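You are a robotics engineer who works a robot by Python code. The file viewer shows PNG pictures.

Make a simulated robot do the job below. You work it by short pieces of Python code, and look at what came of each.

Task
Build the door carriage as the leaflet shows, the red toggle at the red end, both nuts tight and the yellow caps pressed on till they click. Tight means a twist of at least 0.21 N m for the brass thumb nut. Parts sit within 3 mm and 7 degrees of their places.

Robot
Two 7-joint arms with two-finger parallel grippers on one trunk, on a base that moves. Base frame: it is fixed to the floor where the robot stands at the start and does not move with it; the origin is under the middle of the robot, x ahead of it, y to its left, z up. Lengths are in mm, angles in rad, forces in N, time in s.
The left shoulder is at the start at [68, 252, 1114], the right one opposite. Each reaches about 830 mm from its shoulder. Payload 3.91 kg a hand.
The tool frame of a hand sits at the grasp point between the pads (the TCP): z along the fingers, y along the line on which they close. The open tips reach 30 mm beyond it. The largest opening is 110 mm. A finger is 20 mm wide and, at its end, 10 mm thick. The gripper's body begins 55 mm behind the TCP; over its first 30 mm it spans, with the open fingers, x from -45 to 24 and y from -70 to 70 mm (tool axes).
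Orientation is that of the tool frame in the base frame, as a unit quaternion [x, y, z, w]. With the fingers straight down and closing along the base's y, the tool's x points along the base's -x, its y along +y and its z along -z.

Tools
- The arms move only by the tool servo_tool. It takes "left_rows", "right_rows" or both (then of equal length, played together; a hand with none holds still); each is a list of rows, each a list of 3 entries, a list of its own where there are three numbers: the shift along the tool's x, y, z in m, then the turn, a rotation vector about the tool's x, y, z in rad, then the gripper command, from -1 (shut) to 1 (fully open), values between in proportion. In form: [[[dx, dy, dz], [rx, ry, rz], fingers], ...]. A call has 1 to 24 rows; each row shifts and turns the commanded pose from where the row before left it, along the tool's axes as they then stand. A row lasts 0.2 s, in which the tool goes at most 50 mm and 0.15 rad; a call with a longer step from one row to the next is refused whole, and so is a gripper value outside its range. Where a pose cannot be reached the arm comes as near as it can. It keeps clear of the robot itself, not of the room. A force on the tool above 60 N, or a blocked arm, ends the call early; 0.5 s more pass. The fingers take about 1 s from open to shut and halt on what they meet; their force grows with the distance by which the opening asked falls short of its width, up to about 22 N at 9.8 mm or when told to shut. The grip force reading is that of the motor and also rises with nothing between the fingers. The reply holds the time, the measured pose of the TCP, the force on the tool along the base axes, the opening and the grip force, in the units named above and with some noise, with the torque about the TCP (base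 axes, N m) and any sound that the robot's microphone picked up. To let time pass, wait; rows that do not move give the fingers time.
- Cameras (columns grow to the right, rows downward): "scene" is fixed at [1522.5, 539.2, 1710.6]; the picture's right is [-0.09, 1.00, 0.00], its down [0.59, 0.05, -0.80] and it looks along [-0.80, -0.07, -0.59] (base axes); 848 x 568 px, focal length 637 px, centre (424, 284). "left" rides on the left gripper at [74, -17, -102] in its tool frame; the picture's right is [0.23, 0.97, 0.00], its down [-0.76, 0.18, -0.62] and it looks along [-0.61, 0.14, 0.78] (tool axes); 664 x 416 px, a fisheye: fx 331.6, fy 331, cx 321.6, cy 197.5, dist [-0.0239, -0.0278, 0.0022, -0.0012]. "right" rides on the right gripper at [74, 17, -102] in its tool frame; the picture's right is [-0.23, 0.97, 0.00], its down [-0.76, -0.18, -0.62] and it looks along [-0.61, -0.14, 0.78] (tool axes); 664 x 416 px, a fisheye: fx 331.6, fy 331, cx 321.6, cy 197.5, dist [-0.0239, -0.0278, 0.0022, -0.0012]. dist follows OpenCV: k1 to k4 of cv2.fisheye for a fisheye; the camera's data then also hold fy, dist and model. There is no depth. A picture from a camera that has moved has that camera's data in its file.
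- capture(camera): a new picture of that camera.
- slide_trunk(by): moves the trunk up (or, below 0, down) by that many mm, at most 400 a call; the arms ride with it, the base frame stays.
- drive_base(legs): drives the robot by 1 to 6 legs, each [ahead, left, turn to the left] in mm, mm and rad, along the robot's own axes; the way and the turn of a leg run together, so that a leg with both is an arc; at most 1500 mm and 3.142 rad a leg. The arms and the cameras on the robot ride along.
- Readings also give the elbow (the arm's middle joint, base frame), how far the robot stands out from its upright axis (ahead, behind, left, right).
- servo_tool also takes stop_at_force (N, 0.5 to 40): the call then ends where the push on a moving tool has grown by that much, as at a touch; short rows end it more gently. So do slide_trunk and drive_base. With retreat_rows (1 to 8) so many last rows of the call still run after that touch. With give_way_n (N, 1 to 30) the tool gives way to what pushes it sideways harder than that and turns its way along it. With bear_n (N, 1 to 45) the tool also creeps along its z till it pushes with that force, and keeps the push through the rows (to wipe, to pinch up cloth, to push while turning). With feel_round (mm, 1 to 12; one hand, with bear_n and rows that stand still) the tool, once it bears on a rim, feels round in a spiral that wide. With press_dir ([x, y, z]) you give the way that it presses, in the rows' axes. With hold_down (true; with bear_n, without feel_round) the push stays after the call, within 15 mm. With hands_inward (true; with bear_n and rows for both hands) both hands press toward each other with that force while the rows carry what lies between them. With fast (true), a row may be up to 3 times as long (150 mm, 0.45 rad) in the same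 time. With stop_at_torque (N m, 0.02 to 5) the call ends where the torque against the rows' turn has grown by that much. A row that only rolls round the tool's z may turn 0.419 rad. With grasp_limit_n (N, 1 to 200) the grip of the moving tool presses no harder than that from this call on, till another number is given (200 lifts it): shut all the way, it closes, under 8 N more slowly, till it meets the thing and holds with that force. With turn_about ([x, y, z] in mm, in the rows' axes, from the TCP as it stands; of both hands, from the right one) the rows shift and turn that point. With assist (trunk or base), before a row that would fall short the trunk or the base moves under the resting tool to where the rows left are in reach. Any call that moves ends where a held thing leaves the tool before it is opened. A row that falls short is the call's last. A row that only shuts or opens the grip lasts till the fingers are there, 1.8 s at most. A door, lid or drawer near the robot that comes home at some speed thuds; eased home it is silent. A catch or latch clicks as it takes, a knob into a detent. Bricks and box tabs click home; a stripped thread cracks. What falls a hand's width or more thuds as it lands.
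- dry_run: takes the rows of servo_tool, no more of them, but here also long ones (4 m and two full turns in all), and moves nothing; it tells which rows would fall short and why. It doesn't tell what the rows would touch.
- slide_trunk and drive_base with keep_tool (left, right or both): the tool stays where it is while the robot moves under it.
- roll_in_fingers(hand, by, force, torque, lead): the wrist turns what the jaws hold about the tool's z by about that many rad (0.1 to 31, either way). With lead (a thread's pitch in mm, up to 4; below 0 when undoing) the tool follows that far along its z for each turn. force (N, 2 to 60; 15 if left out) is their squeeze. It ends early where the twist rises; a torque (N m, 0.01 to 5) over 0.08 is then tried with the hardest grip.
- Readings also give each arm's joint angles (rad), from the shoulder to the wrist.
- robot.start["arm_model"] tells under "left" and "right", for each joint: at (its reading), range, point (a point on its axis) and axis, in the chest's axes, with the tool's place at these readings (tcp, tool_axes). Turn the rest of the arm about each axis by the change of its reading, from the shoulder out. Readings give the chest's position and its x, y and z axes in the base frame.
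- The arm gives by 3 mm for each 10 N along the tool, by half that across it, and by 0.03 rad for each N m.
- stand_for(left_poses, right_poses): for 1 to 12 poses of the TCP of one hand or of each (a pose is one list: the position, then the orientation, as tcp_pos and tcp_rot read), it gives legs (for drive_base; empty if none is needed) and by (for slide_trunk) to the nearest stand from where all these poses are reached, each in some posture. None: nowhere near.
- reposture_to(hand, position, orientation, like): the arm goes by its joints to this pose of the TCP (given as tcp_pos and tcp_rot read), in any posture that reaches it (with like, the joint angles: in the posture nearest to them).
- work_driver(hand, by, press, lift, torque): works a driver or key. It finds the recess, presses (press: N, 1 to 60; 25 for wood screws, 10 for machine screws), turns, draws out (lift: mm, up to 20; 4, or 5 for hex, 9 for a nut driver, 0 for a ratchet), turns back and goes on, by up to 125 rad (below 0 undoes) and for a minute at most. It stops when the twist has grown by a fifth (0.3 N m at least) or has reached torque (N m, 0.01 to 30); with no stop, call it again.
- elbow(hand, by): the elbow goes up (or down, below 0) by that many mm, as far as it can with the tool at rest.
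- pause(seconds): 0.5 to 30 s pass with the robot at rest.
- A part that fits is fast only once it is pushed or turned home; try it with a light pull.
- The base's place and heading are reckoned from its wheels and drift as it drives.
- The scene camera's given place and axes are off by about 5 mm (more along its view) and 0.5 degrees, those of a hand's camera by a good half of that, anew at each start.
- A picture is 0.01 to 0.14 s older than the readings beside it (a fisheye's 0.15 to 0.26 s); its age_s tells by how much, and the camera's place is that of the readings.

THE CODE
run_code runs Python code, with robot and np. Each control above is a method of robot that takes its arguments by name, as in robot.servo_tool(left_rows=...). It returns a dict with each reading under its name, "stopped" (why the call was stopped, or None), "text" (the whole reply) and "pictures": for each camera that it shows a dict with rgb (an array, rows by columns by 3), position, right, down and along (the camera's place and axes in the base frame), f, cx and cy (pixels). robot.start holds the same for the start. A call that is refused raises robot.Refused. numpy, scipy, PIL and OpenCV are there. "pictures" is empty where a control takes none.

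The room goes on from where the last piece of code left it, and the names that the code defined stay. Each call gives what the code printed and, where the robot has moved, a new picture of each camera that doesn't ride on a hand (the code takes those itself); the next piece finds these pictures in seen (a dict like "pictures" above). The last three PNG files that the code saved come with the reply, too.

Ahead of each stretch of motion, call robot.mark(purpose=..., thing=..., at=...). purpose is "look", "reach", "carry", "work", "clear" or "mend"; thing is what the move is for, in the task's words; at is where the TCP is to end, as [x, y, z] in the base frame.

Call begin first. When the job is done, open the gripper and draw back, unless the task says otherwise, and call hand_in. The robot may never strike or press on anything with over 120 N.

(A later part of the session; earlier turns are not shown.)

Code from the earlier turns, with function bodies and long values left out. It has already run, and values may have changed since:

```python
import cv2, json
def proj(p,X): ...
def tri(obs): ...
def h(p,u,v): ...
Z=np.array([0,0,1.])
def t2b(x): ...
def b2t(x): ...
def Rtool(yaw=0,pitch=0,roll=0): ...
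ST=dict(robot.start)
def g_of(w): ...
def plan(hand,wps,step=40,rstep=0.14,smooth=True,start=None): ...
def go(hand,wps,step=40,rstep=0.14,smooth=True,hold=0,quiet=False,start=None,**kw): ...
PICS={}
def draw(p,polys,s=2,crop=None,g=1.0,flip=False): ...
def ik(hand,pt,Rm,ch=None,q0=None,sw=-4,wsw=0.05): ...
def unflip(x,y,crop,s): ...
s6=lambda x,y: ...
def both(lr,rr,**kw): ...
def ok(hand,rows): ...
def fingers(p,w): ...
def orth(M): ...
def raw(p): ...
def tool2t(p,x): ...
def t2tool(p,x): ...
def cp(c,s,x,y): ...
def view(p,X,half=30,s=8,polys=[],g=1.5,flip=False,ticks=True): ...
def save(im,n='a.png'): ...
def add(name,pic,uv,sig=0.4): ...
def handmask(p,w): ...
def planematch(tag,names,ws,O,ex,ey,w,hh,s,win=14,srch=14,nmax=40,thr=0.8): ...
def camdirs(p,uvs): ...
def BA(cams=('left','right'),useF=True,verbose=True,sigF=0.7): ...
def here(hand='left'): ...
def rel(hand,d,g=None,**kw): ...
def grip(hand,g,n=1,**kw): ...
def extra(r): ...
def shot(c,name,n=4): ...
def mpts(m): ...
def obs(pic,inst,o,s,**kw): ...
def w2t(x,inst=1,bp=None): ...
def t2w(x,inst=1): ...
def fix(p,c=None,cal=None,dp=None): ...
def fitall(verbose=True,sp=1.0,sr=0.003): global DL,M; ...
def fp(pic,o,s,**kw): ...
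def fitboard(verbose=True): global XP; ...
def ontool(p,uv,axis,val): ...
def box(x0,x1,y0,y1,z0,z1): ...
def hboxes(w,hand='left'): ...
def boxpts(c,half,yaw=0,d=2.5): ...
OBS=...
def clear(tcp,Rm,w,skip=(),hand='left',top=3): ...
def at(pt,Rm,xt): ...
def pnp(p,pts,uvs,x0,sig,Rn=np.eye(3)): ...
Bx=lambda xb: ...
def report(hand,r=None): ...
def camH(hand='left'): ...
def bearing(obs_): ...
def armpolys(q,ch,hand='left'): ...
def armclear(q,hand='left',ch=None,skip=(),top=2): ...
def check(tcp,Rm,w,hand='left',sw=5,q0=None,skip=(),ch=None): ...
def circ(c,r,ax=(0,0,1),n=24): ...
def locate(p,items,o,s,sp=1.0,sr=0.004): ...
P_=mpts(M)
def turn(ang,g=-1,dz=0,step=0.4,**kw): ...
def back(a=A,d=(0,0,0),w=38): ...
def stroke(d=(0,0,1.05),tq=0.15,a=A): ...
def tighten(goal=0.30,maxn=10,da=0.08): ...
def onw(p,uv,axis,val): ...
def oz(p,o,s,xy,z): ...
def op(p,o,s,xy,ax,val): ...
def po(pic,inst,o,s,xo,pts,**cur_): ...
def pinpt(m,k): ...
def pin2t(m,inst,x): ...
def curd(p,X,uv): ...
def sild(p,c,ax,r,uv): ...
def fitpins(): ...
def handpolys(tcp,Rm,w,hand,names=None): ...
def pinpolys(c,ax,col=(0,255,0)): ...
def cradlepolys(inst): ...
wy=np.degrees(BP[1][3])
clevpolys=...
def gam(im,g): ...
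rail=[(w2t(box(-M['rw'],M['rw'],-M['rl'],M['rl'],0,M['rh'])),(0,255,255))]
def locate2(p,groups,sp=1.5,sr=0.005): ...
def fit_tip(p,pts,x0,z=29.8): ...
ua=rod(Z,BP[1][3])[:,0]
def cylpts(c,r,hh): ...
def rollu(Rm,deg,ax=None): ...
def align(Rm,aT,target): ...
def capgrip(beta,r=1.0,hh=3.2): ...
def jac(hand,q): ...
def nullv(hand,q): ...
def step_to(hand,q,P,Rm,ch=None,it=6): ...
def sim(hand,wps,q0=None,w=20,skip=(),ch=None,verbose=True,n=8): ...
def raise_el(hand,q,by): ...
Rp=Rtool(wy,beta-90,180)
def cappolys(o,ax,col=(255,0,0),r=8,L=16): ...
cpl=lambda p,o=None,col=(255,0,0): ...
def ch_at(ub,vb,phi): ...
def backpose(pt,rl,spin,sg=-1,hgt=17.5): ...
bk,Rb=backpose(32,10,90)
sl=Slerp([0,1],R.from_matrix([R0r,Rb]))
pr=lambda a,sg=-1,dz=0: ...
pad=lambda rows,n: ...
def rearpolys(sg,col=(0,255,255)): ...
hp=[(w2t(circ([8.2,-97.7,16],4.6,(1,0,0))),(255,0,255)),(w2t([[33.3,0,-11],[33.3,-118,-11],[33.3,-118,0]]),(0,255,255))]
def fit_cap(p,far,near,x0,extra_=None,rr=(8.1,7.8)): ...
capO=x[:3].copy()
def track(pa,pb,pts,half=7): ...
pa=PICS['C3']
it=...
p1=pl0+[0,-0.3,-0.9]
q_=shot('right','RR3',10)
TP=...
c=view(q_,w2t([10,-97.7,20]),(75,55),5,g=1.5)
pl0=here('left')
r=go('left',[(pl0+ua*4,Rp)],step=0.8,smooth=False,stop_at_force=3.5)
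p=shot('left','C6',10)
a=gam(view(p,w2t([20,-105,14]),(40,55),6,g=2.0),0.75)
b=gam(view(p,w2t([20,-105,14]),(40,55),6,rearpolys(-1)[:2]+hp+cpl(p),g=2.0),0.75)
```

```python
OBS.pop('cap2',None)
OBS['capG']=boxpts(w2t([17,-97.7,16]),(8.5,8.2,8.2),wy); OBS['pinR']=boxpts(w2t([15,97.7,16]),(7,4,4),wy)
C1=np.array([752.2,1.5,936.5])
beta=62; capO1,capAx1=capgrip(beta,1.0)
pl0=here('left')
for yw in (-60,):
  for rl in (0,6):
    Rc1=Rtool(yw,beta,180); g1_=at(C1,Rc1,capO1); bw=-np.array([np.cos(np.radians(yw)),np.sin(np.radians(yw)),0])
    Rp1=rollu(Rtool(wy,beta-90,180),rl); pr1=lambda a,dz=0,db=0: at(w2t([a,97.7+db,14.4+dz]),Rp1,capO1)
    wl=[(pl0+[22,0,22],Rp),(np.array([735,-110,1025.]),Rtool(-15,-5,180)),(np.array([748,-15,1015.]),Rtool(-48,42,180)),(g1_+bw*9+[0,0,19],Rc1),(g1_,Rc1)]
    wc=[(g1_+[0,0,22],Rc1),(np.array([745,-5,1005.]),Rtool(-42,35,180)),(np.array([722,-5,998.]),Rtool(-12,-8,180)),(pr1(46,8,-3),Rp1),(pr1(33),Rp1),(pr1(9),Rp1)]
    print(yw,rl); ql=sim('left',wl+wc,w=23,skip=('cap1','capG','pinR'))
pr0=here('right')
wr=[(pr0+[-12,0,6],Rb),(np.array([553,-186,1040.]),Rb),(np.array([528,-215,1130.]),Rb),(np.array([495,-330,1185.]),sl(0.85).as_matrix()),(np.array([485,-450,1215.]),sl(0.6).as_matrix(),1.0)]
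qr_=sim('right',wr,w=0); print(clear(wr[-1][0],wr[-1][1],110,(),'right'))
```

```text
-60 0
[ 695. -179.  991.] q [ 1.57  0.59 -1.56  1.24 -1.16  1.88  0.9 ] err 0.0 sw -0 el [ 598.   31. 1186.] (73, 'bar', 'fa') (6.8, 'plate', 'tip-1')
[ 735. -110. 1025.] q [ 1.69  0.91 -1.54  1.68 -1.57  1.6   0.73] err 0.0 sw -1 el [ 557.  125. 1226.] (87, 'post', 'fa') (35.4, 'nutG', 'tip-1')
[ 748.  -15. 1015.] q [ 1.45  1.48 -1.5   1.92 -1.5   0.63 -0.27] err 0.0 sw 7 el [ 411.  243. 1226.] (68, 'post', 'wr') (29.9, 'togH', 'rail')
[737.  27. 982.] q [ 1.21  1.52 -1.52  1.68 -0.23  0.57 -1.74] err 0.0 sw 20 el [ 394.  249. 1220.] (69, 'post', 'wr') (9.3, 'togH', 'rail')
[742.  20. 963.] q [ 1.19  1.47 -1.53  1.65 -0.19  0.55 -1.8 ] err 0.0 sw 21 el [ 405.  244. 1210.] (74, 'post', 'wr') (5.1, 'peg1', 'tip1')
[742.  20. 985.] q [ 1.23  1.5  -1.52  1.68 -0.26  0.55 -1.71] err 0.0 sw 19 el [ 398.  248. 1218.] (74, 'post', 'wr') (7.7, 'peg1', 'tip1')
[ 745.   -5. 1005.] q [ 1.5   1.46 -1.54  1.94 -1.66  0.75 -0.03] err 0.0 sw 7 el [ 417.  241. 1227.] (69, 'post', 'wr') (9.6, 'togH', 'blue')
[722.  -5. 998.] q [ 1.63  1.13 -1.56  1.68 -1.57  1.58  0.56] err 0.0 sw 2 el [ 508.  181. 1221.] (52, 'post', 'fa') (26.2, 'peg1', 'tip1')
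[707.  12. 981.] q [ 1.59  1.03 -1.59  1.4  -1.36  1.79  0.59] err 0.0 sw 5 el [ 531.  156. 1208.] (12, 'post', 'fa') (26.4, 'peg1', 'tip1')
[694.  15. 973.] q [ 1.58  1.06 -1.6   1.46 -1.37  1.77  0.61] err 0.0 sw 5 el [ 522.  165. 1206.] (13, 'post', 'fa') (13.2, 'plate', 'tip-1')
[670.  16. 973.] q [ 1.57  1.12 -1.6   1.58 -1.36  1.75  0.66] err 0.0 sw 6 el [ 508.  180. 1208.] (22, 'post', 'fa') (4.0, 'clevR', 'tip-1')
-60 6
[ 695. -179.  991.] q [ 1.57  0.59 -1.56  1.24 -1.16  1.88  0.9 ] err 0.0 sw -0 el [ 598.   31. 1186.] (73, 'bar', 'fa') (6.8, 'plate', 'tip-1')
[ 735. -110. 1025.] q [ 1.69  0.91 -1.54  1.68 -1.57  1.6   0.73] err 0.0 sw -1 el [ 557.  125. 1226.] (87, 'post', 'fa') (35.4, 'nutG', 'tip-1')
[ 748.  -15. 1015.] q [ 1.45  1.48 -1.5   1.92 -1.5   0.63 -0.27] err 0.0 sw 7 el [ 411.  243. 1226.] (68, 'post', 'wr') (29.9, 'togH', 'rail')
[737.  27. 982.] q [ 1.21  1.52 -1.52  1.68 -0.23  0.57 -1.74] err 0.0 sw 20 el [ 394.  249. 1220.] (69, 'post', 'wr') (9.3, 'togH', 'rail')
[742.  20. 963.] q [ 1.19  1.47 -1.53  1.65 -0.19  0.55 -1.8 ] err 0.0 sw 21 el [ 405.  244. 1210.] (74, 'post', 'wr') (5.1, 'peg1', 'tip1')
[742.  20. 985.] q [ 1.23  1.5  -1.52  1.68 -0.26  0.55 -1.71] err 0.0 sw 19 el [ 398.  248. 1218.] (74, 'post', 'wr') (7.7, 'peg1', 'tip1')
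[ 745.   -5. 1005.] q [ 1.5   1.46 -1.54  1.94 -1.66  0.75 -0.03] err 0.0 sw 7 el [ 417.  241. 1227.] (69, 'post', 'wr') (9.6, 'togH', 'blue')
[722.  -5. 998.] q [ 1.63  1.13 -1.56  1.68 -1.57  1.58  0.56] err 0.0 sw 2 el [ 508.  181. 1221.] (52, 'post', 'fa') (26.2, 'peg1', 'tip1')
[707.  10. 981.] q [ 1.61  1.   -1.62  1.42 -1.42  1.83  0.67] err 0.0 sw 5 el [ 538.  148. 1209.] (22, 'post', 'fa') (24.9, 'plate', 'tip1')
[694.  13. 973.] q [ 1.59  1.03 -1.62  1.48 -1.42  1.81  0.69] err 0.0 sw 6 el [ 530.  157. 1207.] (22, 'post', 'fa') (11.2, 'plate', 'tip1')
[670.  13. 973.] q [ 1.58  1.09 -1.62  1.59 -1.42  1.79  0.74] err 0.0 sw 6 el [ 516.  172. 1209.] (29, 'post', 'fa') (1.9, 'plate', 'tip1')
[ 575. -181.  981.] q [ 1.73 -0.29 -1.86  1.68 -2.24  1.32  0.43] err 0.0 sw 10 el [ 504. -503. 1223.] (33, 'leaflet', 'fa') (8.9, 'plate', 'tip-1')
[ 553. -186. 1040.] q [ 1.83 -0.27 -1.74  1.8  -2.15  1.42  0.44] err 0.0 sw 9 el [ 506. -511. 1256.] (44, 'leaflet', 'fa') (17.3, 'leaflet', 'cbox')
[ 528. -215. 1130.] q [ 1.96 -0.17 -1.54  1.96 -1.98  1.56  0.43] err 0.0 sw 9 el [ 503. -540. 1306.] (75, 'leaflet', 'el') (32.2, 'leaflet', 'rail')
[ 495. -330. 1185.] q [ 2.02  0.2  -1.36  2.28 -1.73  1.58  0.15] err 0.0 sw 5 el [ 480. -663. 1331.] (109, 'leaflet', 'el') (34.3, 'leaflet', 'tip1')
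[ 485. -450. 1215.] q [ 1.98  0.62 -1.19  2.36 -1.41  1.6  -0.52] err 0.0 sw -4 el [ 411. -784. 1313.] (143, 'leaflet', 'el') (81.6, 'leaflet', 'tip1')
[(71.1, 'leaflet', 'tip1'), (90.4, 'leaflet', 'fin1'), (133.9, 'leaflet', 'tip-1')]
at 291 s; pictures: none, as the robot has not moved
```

```python
X_=tri([h(PICS['P4'],1062,232),(PICS['S8'],795/1.7,362/1.7)]); X_=X_[0] if isinstance(X_,tuple) else X_; print('shelf corner',b2t(X_))
P__=OBS['post']; print(P__.min(0),P__.max(0))
for beta,r_,rl,yw in ((68,0.5,4,-63),(72,1.5,3,-63)):
    capO1,capAx1=capgrip(beta,r_,3.5)
    Rc1=Rtool(yw,beta,180); g1_=at(C1,Rc1,capO1); bw=-np.array([np.cos(np.radians(yw)),np.sin(np.radians(yw)),0])
    Rp1=rollu(Rtool(wy,beta-90,180),rl); pr1=lambda a,dz=0,db=0: at(w2t([a,97.7+db,16+dz]),Rp1,capO1)
    wl=[(pl0+[22,0,22],Rp),(np.array([738,-110,1025.]),Rtool(-22,-5,180)),(np.array([752,-18,1015.]),Rtool(-58,45,180)),(g1_+bw*5+[0,0,20],Rc1),(g1_,Rc1)]
    wc=[(g1_+[0,0,22],Rc1),(np.array([750,-8,1005.]),Rtool(-56,40,180)),(np.array([722,-8,998.]),Rtool(-18,0,180)),(pr1(42,8,-3),Rp1),(pr1(30),Rp1),(pr1(9),Rp1)]
    print(beta,yw,rl); ql=sim('left',wl+wc,w=22,skip=('cap1','capG','pinR'))
    print(clear(g1_,Rc1,22,('cap1',),top=8)); print(clear(pr1(9),Rp1,22,('cap1','pinR'),top=8))
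    print('cbox low',g1_+b2t(Rc1@[-45,0,-55]),'rail low',g1_+b2t(Rc1@[-24,58,-55]))
```

```text
shelf corner [545.627 146.187 921.464]
[785.  99. 900.] [ 825.  139. 1500.]
68 -63 4
[ 695. -179.  991.] q [ 1.57  0.59 -1.56  1.24 -1.16  1.88  0.9 ] err 0.0 sw -0 el [ 598.   31. 1186.] (73, 'bar', 'fa') (6.8, 'plate', 'tip-1')
[ 738. -110. 1025.] q [ 1.69  0.9  -1.54  1.67 -1.58  1.61  0.6 ] err 0.0 sw -1 el [ 559.  123. 1225.] (87, 'post', 'fa') (36.7, 'nutG', 'tip-1')
[ 752.  -18. 1015.] q [ 1.39  1.45 -1.44  1.83 -1.2   0.66 -0.69] err 0.0 sw 7 el [ 418.  240. 1222.] (48, 'post', 'wr') (31.0, 'togH', 'rail')
[739.  27. 981.] q [ 1.07  1.48 -1.41  1.6  -0.05  0.69 -1.95] err 0.0 sw 21 el [ 401.  246. 1209.] (52, 'post', 'wr') (15.5, 'post', 'rail')
[741.  23. 961.] q [ 1.05  1.44 -1.42  1.56 -0.02  0.68 -2.  ] err 0.0 sw 22 el [ 409.  241. 1199.] (74, 'post', 'wr') (7.5, 'peg1', 'tip1')
[741.  23. 983.] q [ 1.08  1.48 -1.41  1.6  -0.06  0.68 -1.93] err 0.0 sw 20 el [ 403.  245. 1209.] (74, 'post', 'wr') (9.5, 'peg1', 'tip1')
[ 750.   -8. 1005.] q [ 1.42  1.45 -1.47  1.83 -1.31  0.72 -0.57] err 0.0 sw 7 el [ 419.  239. 1222.] (48, 'post', 'wr') (17.7, 'togH', 'rail')
[722.  -8. 998.] q [ 1.59  1.2  -1.51  1.8  -1.66  1.48  0.51] err 0.0 sw 1 el [ 491.  195. 1218.] (49, 'post', 'wr') (25.9, 'peg1', 'tip1')
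[701.  11. 986.] q [ 1.58  1.08 -1.56  1.55 -1.47  1.76  0.7 ] err 0.0 sw 3 el [ 520.  168. 1210.] (33, 'post', 'fa') (25.2, 'plate', 'tip1')
[689.  14. 978.] q [ 1.57  1.11 -1.56  1.6  -1.47  1.74  0.71] err 0.0 sw 4 el [ 512.  176. 1209.] (34, 'post', 'fa') (13.1, 'plate', 'tip1')
[668.  14. 978.] q [ 1.56  1.16 -1.57  1.69 -1.47  1.72  0.76] err 0.0 sw 4 el [ 500.  187. 1210.] (42, 'post', 'fa') (4.3, 'clevR', 'tip-1')
[(7.5, 'peg1', 'tip1'), (15.5, 'post', 'rail'), (22.8, 'post', 'blue'), (24.4, 'clevR', 'rail'), (24.7, 'plate', 'rail'), (25.0, 'togH', 'rail'), (29.1, 'pinR', 'rail'), (29.4, 'peg1', 'tip-1')]
[(4.3, 'clevR', 'tip-1'), (4.3, 'clevR', 'tip1'), (6.6, 'plate', 'tip1'), (8.8, 'plate', 'tip-1'), (8.8, 'togS', 'tip1'), (9.2, 'togS', 'tip-1'), (11.7, 'strip', 'fin1'), (14.8, 'strip', 'tip1')]
cbox low [710.695  82.957 939.39 ] rail low [662.588  49.617 958.861]
72 -63 3
[ 695. -179.  991.] q [ 1.57  0.59 -1.56  1.24 -1.16  1.88  0.9 ] err 0.0 sw -0 el [ 598.   31. 1186.] (73, 'bar', 'fa') (6.8, 'plate', 'tip-1')
[ 738. -110. 1025.] q [ 1.69  0.9  -1.54  1.67 -1.58  1.61  0.6 ] err 0.0 sw -1 el [ 559.  123. 1225.] (87, 'post', 'fa') (36.7, 'nutG', 'tip-1')
[ 752.  -18. 1015.] q [ 1.39  1.45 -1.44  1.83 -1.2   0.66 -0.69] err 0.0 sw 7 el [ 418.  240. 1222.] (48, 'post', 'wr') (31.0, 'togH', 'rail')
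[739.  27. 979.] q [ 1.03  1.47 -1.4   1.57  0.08  0.73 -2.07] err 0.0 sw 22 el [ 403.  244. 1204.] (52, 'post', 'wr') (15.6, 'post', 'rail')
[741.  23. 959.] q [ 1.    1.42 -1.41  1.53  0.1   0.73 -2.12] err 0.0 sw 23 el [ 411.  239. 1193.] (78, 'post', 'wr') (7.0, 'peg1', 'tip1')
[741.  23. 981.] q [ 1.04  1.46 -1.4   1.57  0.07  0.72 -2.06] err 0.0 sw 22 el [ 405.  244. 1203.] (78, 'post', 'wr') (8.7, 'peg1', 'tip1')
[ 750.   -8. 1005.] q [ 1.42  1.45 -1.47  1.83 -1.31  0.71 -0.57] err 0.0 sw 7 el [ 419.  239. 1222.] (48, 'post', 'wr') (17.8, 'togH', 'rail')
[722.  -8. 998.] q [ 1.59  1.2  -1.52  1.8  -1.66  1.48  0.51] err 0.0 sw 1 el [ 492.  195. 1219.] (49, 'post', 'wr') (25.9, 'peg1', 'tip1')
[700.  11. 986.] q [ 1.59  1.12 -1.55  1.62 -1.49  1.7   0.71] err 0.0 sw 3 el [ 510.  178. 1213.] (42, 'post', 'fa') (24.6, 'plate', 'tip1')
[688.  14. 978.] q [ 1.57  1.15 -1.56  1.66 -1.5   1.68  0.73] err 0.0 sw 4 el [ 502.  185. 1211.] (43, 'post', 'fa') (12.8, 'plate', 'tip1')
[667.  14. 978.] q [ 1.56  1.2  -1.56  1.76 -1.5   1.67  0.77] err 0.0 sw 4 el [ 490.  196. 1213.] (48, 'post', 'wr') (4.3, 'clevR', 'tip-1')
[(7.0, 'peg1', 'tip1'), (15.5, 'post', 'rail'), (20.2, 'plate', 'rail'), (24.3, 'clevR', 'rail'), (24.4, 'post', 'blue'), (25.7, 'togH', 'rail'), (28.2, 'pinR', 'rail'), (29.2, 'peg1', 'tip-1')]
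[(4.3, 'clevR', 'tip-1'), (4.3, 'clevR', 'tip1'), (7.3, 'plate', 'tip1'), (8.9, 'plate', 'tip-1'), (8.9, 'togS', 'tip1'), (9.1, 'togS', 'tip-1'), (10.1, 'strip', 'fin1'), (13.9, 'strip', 'tip1')]
cbox low [711.27   81.829 932.979] rail low [662.538  49.716 952.952]
at 291 s; pictures: none, as the robot has not moved
```

```python
beta,r_,rl,yw=68,1.5,4,-61
capO1,capAx1=capgrip(beta,r_,3.5)
Rc1=Rtool(yw,beta,180); g1_=at(C1,Rc1,capO1); bw=-np.array([np.cos(np.radians(yw)),np.sin(np.radians(yw)),0])
Rp1=rollu(Rtool(wy,beta-90,180),rl)
pl0=here('left'); pr0=here('right')
robot.mark(purpose='clear',thing='yellow cap',at=list(t2b(pl0+[22,0,22])))
grip('left',g_of(23))
both(plan('left',[(pl0+[22,0,22],Rp)],step=20),plan('right',[(pr0+[-12,0,8],Rb),(pr0+[-20,-1,30],Rb)],step=25,smooth=False))
wl=[(np.array([738,-110,1025.]),Rtool(-22,-5,180)),(np.array([752,-18,1015.]),Rtool(-57,45,180)),(g1_+[1,-3,32],Rtool(yw,64,180)),(g1_+bw*5+[0,0,20],Rc1)]
wr=[(np.array([553,-186,1040.]),Rb),(np.array([524,-212,1130.]),Rb),(np.array([490,-330,1185.]),sl(0.85).as_matrix()),(np.array([485,-450,1215.]),sl(0.6).as_matrix(),1.0)]
ql=sim('left',wl,w=23,skip=('capG',))
lr=plan('left',wl,step=30,rstep=0.13); rr=plan('right',wr,step=28); n=max(len(lr),len(rr))+2; print(len(lr),len(rr))
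t=robot.dry_run(left_rows=pad(lr,n),right_rows=pad(rr,n))['text']; print(t)
if 'every row' in t:
    robot.mark(purpose='reach',thing='yellow cap',at=list(t2b(g1_)))
    r=both(pad(lr,n),pad(rr,n)); print(ST['left_joint angles'])
    p=shot('left','D0')
    a=view(p,C1+[0,0,8],(55,55),6,g=1.0); b=view(p,C1+[0,0,8],(55,55),6,cappolys(C1,Z)+fingers(p,p['w']+2),g=1.0)
    save(np.hstack([a,b]),'a.png'); save(draw(p,rearpolys(1),2),'b.png')
    S=shot('scene','S11',8); save(view(S,w2t([30,0,40]),(80,55),8,g=1.4),'c.png')
```

```text
left tcp [ 673.3 -180.2  968.9] z [-0.646  0.008 -0.763] y [-0.012 -1.    -0.   ] F [-0.2 -0.1  0.8] M [ 0.01 -0.01  0.  ] w 23.2 gf 0.1 t 291.9
left tcp [ 694.8 -179.   991.4] z [-0.648  0.009 -0.762] y [-0.014 -1.    -0.001] F [-0.7  0.5  0.2] M [-0.04  0.01 -0.02] w 23.2 gf 0.0 t 292.8
right tcp [ 566.7 -182.1 1005.8] z [ 0.532  0.139 -0.835] y [ 0.847 -0.103  0.522] F [0.6 0.2 0. ] M [ 0.01 -0.01  0.01] w 0.2 gf 16.6 t 292.8
[ 738. -110. 1025.] q [ 1.74  0.9  -1.62  1.67 -1.55  1.58  0.6 ] err 0.0 sw 2 el [ 559.  123. 1235.] (87, 'post', 'fa') (36.1, 'nutG', 'tip-1')
[ 752.  -18. 1015.] q [ 1.47  1.46 -1.53  1.84 -1.21  0.64 -0.66] err 0.0 sw 8 el [ 417.  240. 1225.] (50, 'post', 'wr') (30.7, 'togH', 'rail')
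[742.  18. 993.] q [ 1.23  1.51 -1.51  1.68 -0.21  0.59 -1.76] err 0.0 sw 19 el [ 398.  248. 1219.] (53, 'post', 'wr') (15.7, 'togH', 'rail')
[739.  26. 981.] q [ 1.16  1.49 -1.51  1.63 -0.    0.64 -1.98] err 0.0 sw 22 el [ 399.  247. 1213.] (74, 'post', 'wr') (7.9, 'cap1', 'tip-1')
17 15
every row is in reach
left tcp [739.6  25.7 979.1] z [ 0.45  -0.811 -0.373] y [-0.876 -0.483 -0.007] F [-0.2 -0.1  0.5] M [-0.01 -0.01  0.05] w 23.2 gf 0.0 t 296.7
right tcp [ 486.8 -451.5 1212.9] z [ 0.31   0.195 -0.931] y [0.806 0.465 0.365] F [-0.2 -0.5 -0.2] M [0.02 0.01 0.01] w 109.8 gf 0.0 t 296.7
[1.105, 1.494, -1.454, 1.625, -0.003, 0.641, -1.986]
D0 camH-read [-1.52  1.63 -1.18] fk-read [-0.51  0.27  0.9 ]
crop origin (258, 116) s 6
crop origin (258, 116) s 6
crop origin (368, 197) s 8
at 297 s; pictures: scene, a.png, b.png, c.png
```

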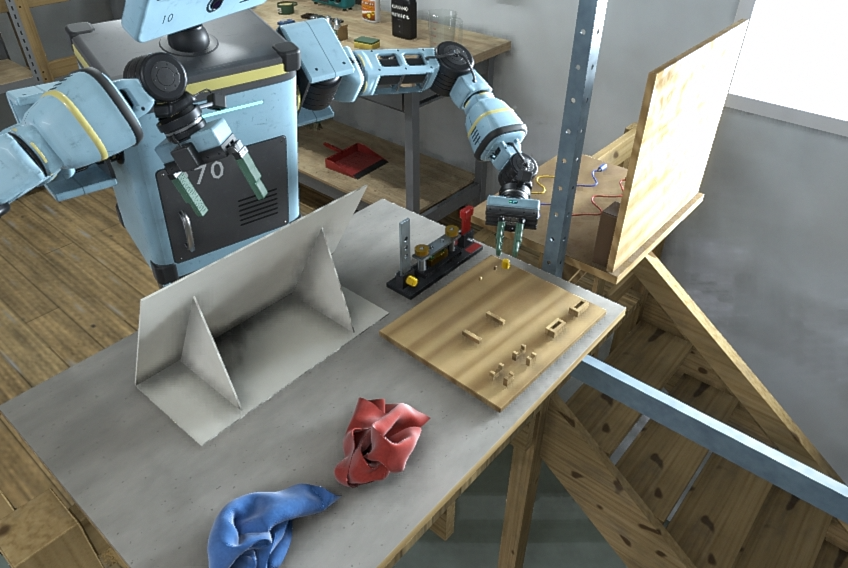

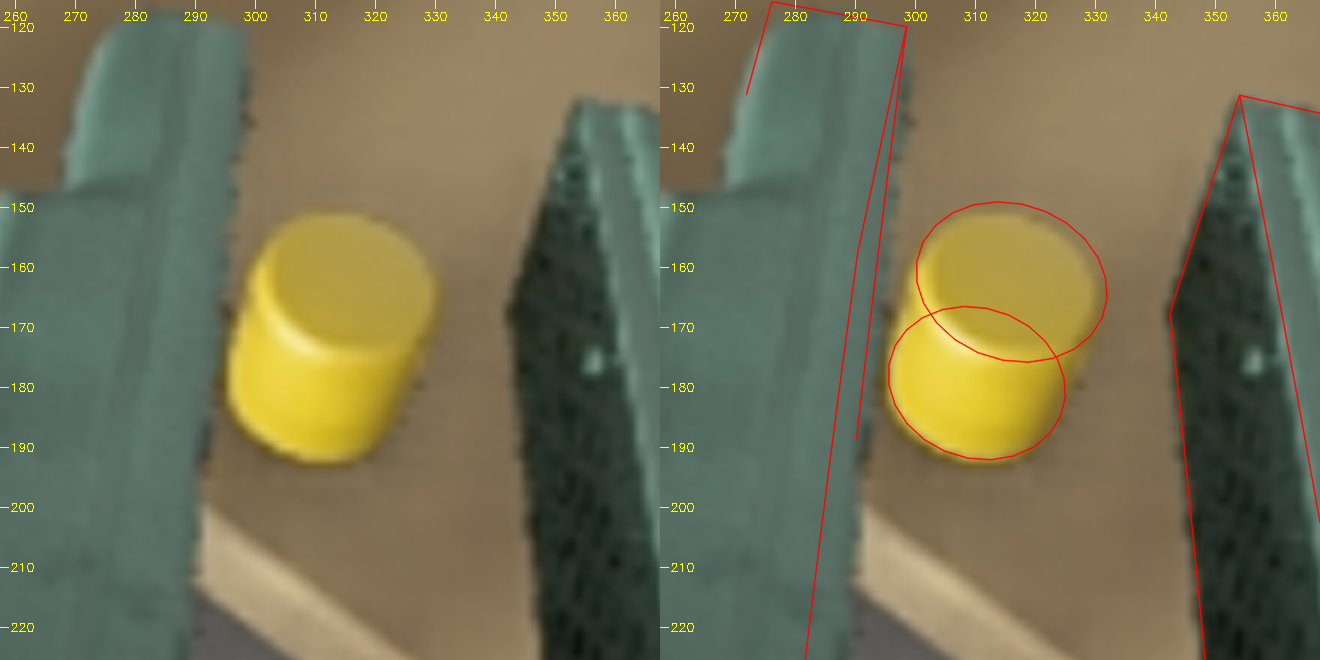

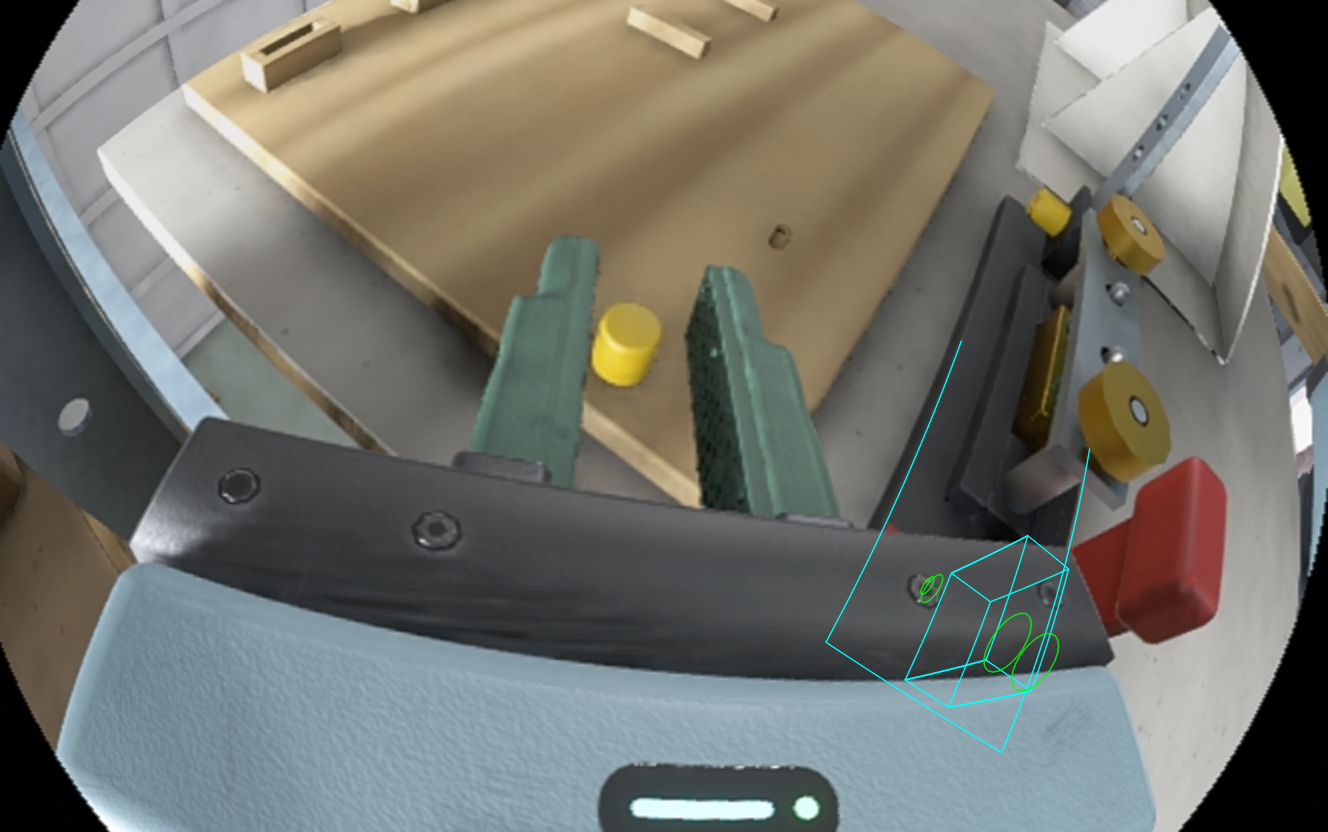

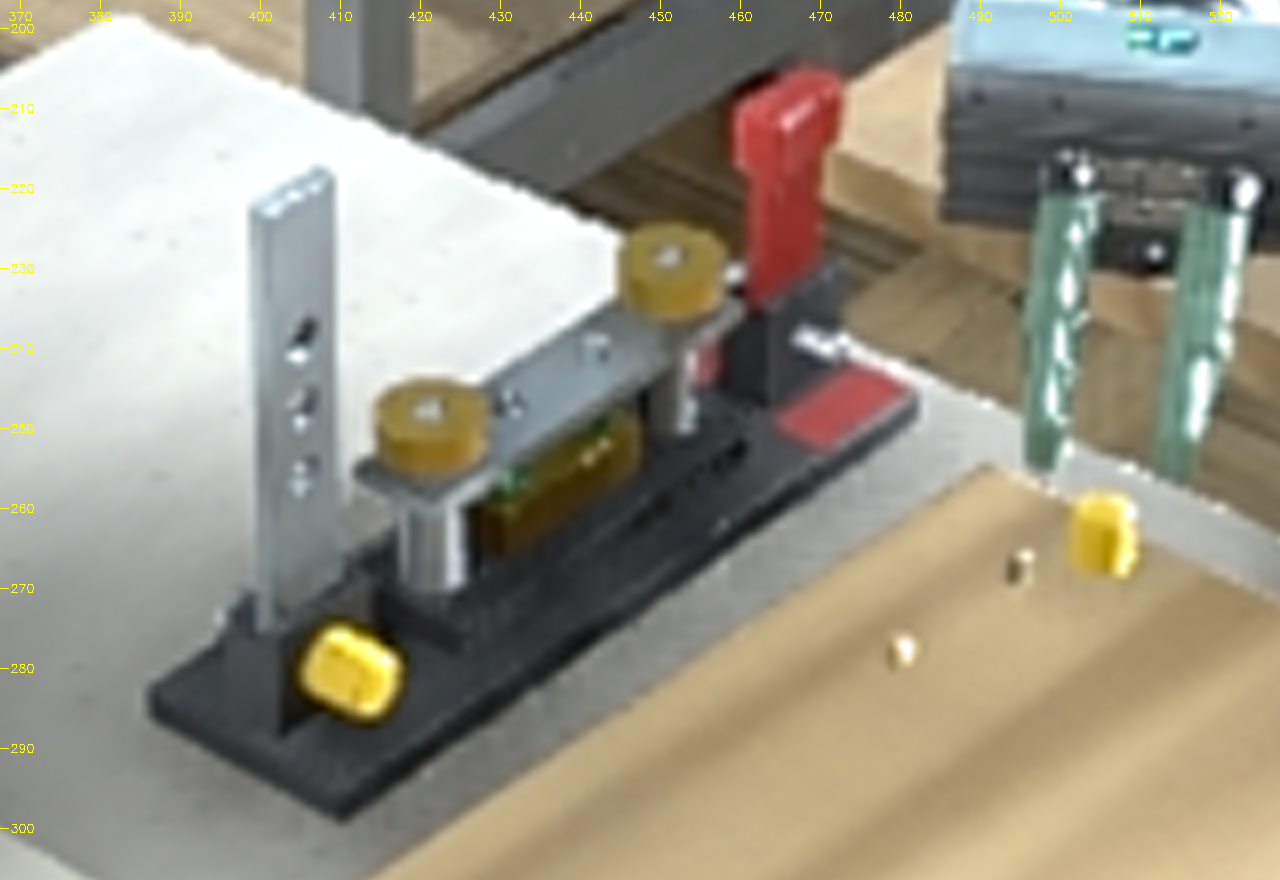

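```python
tg=g1_+[0.4,-0.4,0.3]
r=go('left',[(tg+[0,0,6],Rc1),(tg,Rc1)],step=10,smooth=False,stop_at_force=3,hold=1)
capO,capAx=capO1.copy(),capAx1.copy()
p=shot('left','D1'); print(g1_,b2t(p['H'][0]))
a=view(p,tool2t(p,capO),(45,45),7,g=1.0); b=view(p,tool2t(p,capO),(45,45),7,cpl(p),g=1.0)
save(np.hstack([a,b]),'a.png')
```

```text
left tcp [741.   21.5 962.3] z [ 0.447 -0.814 -0.371] y [-0.876 -0.482  0.002] F [-0.7 -0.2 -0.1] M [ 0.    0.   -0.02] w 23.2 gf 0.1 t 298.0
D1 camH-read [-0.31 -0.58 -2.14] fk-read [ 0.58 -1.27 -0.96]
[741.258  21.24  960.51 ] [740.862  21.249 961.229]
crop origin (270, 124) s 7
crop origin (270, 124) s 7
at 298 s; pictures: scene, a.png
```

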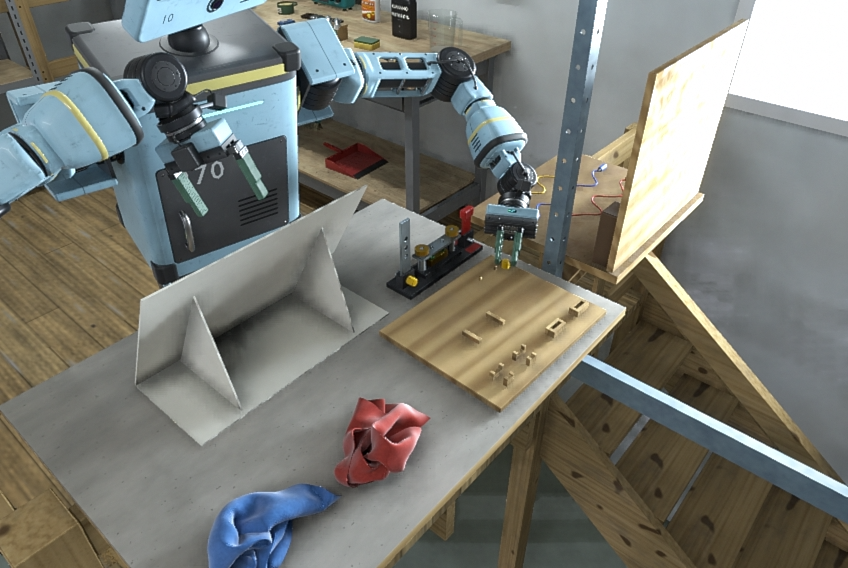

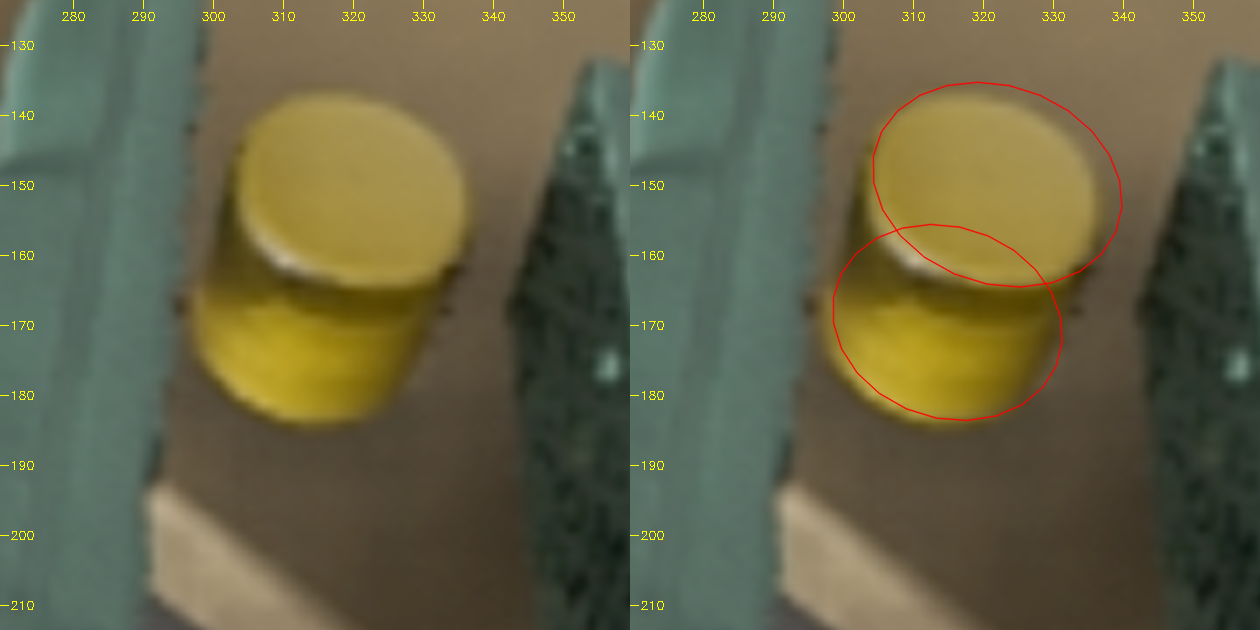

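```python
grip('left',-1)
p=shot('left','D2',6); a=view(p,tool2t(p,capO),(45,45),5,cpl(p),g=1.0); save(a,'c.png')
capO=capO1+np.array([-0.6,-0.3,0.2])
pr1=lambda a,dz=0,db=0: at(w2t([a,97.7+db,15.3+dz]),Rp1,capO)
p0=here()
wc=[(p0+[0,0,22],Rc1),(np.array([750,-8,1005.]),Rtool(-56,40,180)),(np.array([722,-8,998.]),Rtool(-18,0,180)),(pr1(44,8,-3),Rp1),(pr1(33),Rp1)]
ql=sim('left',wc,w=15,skip=('cap1',))
rows=plan('left',wc,step=22,rstep=0.12); t=robot.dry_run(left_rows=rows)['text']; print(len(rows),t)
if 'every row' in t and 13<ST['left_width']<17:
    robot.mark(purpose='carry',thing='yellow cap',at=list(t2b(pr1(33))))
    r=go('left',wc,step=22,rstep=0.12,hold=2); print(armclear(ST['left_joint angles']))
    p=shot('left','D3',10)
    hpR=[(w2t(circ([8.2,97.7,16.4],4.9,(1,0,0))),(255,0,255))]
    a=gam(view(p,w2t([22,93,16]),(40,55),8,g=1.6),0.75); b=gam(view(p,w2t([22,93,16]),(40,55),8,rearpolys(1)[:2]+rearpolys(1)[-2:]+hpR+cpl(p),g=1.6),0.75)
    save(np.hstack([a,b]),'a.png'); save(draw(p,rail+clevpolys(-1),2,g=1.3),'b.png')
```

```text
left tcp [741.   21.5 962.5] z [ 0.447 -0.814 -0.371] y [-0.876 -0.482  0.002] F [ 0.   0.5 -0.1] M [-0.03 -0.01  0.01] w 15.1 gf 22.6 t 298.6
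D2 camH-read [-0.4  -0.56 -2.04] fk-read [ 0.58 -1.27 -1.18]
crop origin (270, 124) s 5
[741.  22. 984.] q [ 1.11  1.49 -1.45  1.64 -0.03  0.63 -1.95] err 0.0 sw 21 el [ 399.  247. 1213.] (77, 'post', 'wr') (8.6, 'peg1', 'tip1')
[ 750.   -8. 1005.] q [ 1.44  1.45 -1.48  1.83 -1.31  0.71 -0.57] err 0.0 sw 7 el [ 419.  239. 1223.] (48, 'post', 'wr') (16.0, 'togH', 'rail')
[722.  -8. 998.] q [ 1.61  1.2  -1.53  1.8  -1.66  1.47  0.51] err 0.0 sw 2 el [ 492.  195. 1220.] (49, 'post', 'wr') (25.5, 'peg1', 'tip1')
[704.  10. 984.] q [ 1.6   1.07 -1.57  1.54 -1.46  1.75  0.69] err 0.0 sw 4 el [ 522.  167. 1211.] (31, 'post', 'fa') (25.3, 'peg1', 'tip1')
[693.  13. 976.] q [ 1.58  1.1  -1.58  1.58 -1.47  1.73  0.71] err 0.0 sw 4 el [ 515.  173. 1209.] (32, 'post', 'fa') (13.1, 'plate', 'tip1')
18 every row is in reach
left tcp [692.3  12.6 974.6] z [-0.376  0.07  -0.924] y [-0.011 -0.997 -0.071] F [ 0.2 -0.6 -0.5] M [-0.   -0.01 -0.06] w 15.1 gf 22.5 t 302.8
[(37, 'post', 'fa'), (45, 'post', 'wr')]
D3 camH-read [-0.5   1.22  0.07] fk-read [0.88 0.4  0.43]
crop origin (278, 131) s 8
crop origin (278, 131) s 8
at 303 s; pictures: scene, c.png, a.png, b.png
```

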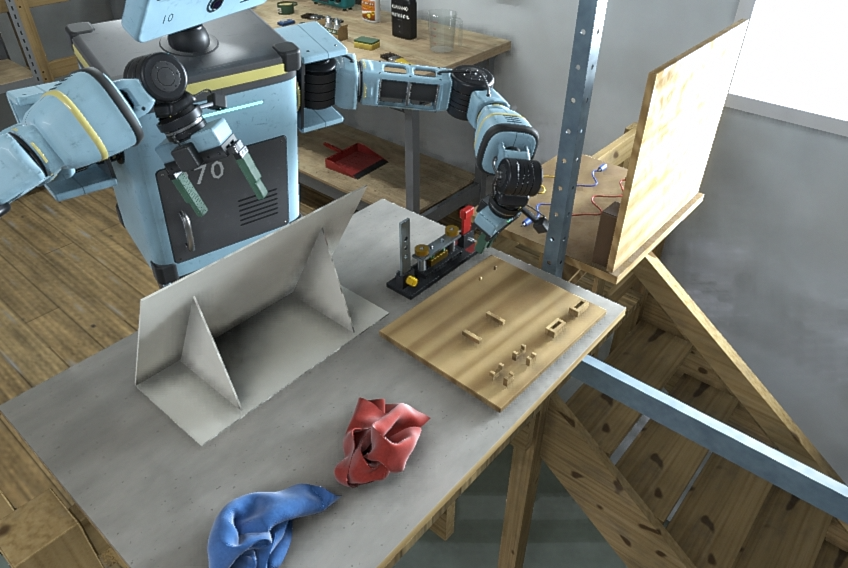

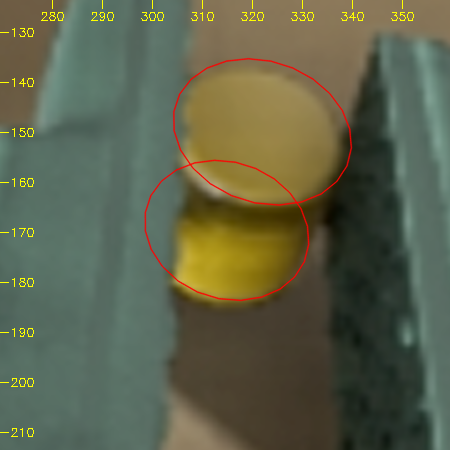

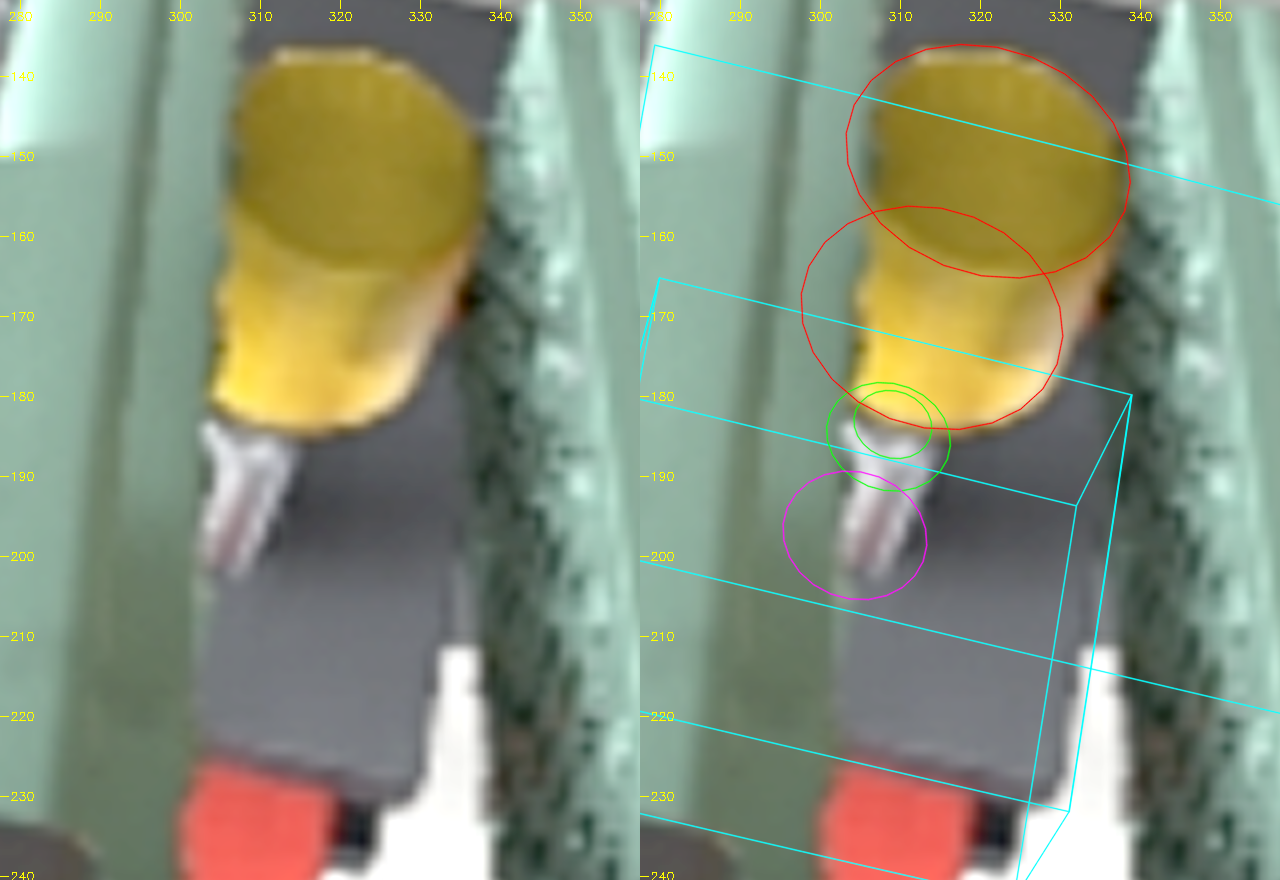

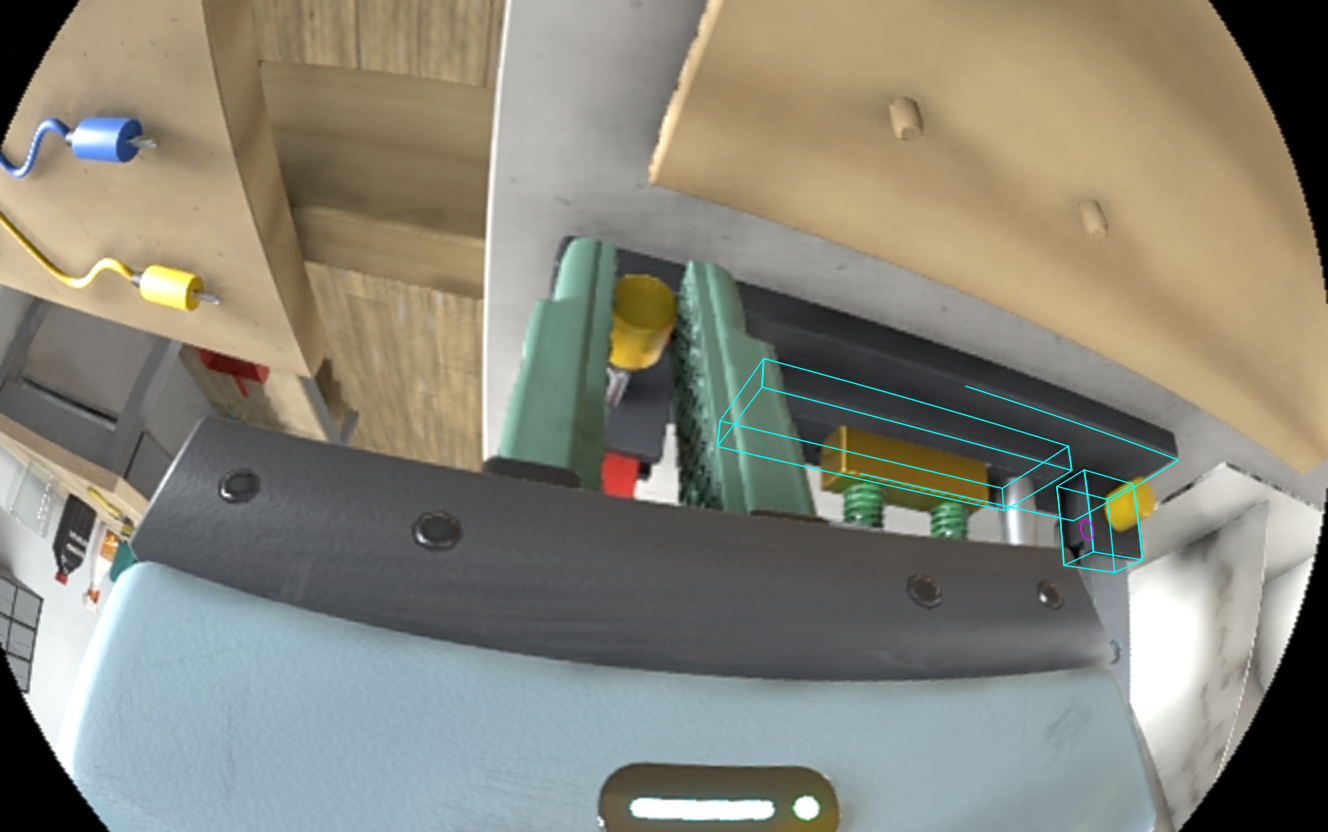

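```python
p=shot('left','D3',24)
blk=[onw(pa,cp((0,97),6,*a),0,8.3) for a in [(1128,285),(660,212),(1095,425),(628,347)]]; print(np.round(blk,1))
pl=rail+clevpolys(-1)+[([w2t(b_)],(255,0,0)) for b_ in blk]
a=gam(view(p,w2t([10,-25,16]),(100,45),7,g=2.2),0.8); b=gam(view(p,w2t([10,-25,16]),(100,45),7,pl,g=2.2),0.8)
save(np.vstack([a,b]),'a.png')
a=view(p,w2t([15,95,18]),(22,30),14,g=2.2); b=view(p,w2t([15,95,18]),(22,30),14,rearpolys(1)[-2:]+hpR+cpl(p)+[(w2t(circ([8.2,97.7,15.6],4,(1,0,0))),(0,255,0))],g=2.2)
save(np.hstack([a,b]),'b.png')
```

```text
D3 camH-read [-0.5   1.22  0.07] fk-read [0.88 0.4  0.43]
[[  8.3 -27.3   9.6]
 [  8.3  27.2   9.6]
 [  8.3 -27.7  23.4]
 [  8.3  26.1  24. ]]
crop origin (393, 195) s 7
crop origin (393, 195) s 7
crop origin (289, 165) s 14
crop origin (289, 165) s 14
at 303 s; pictures: a.png, b.png
```

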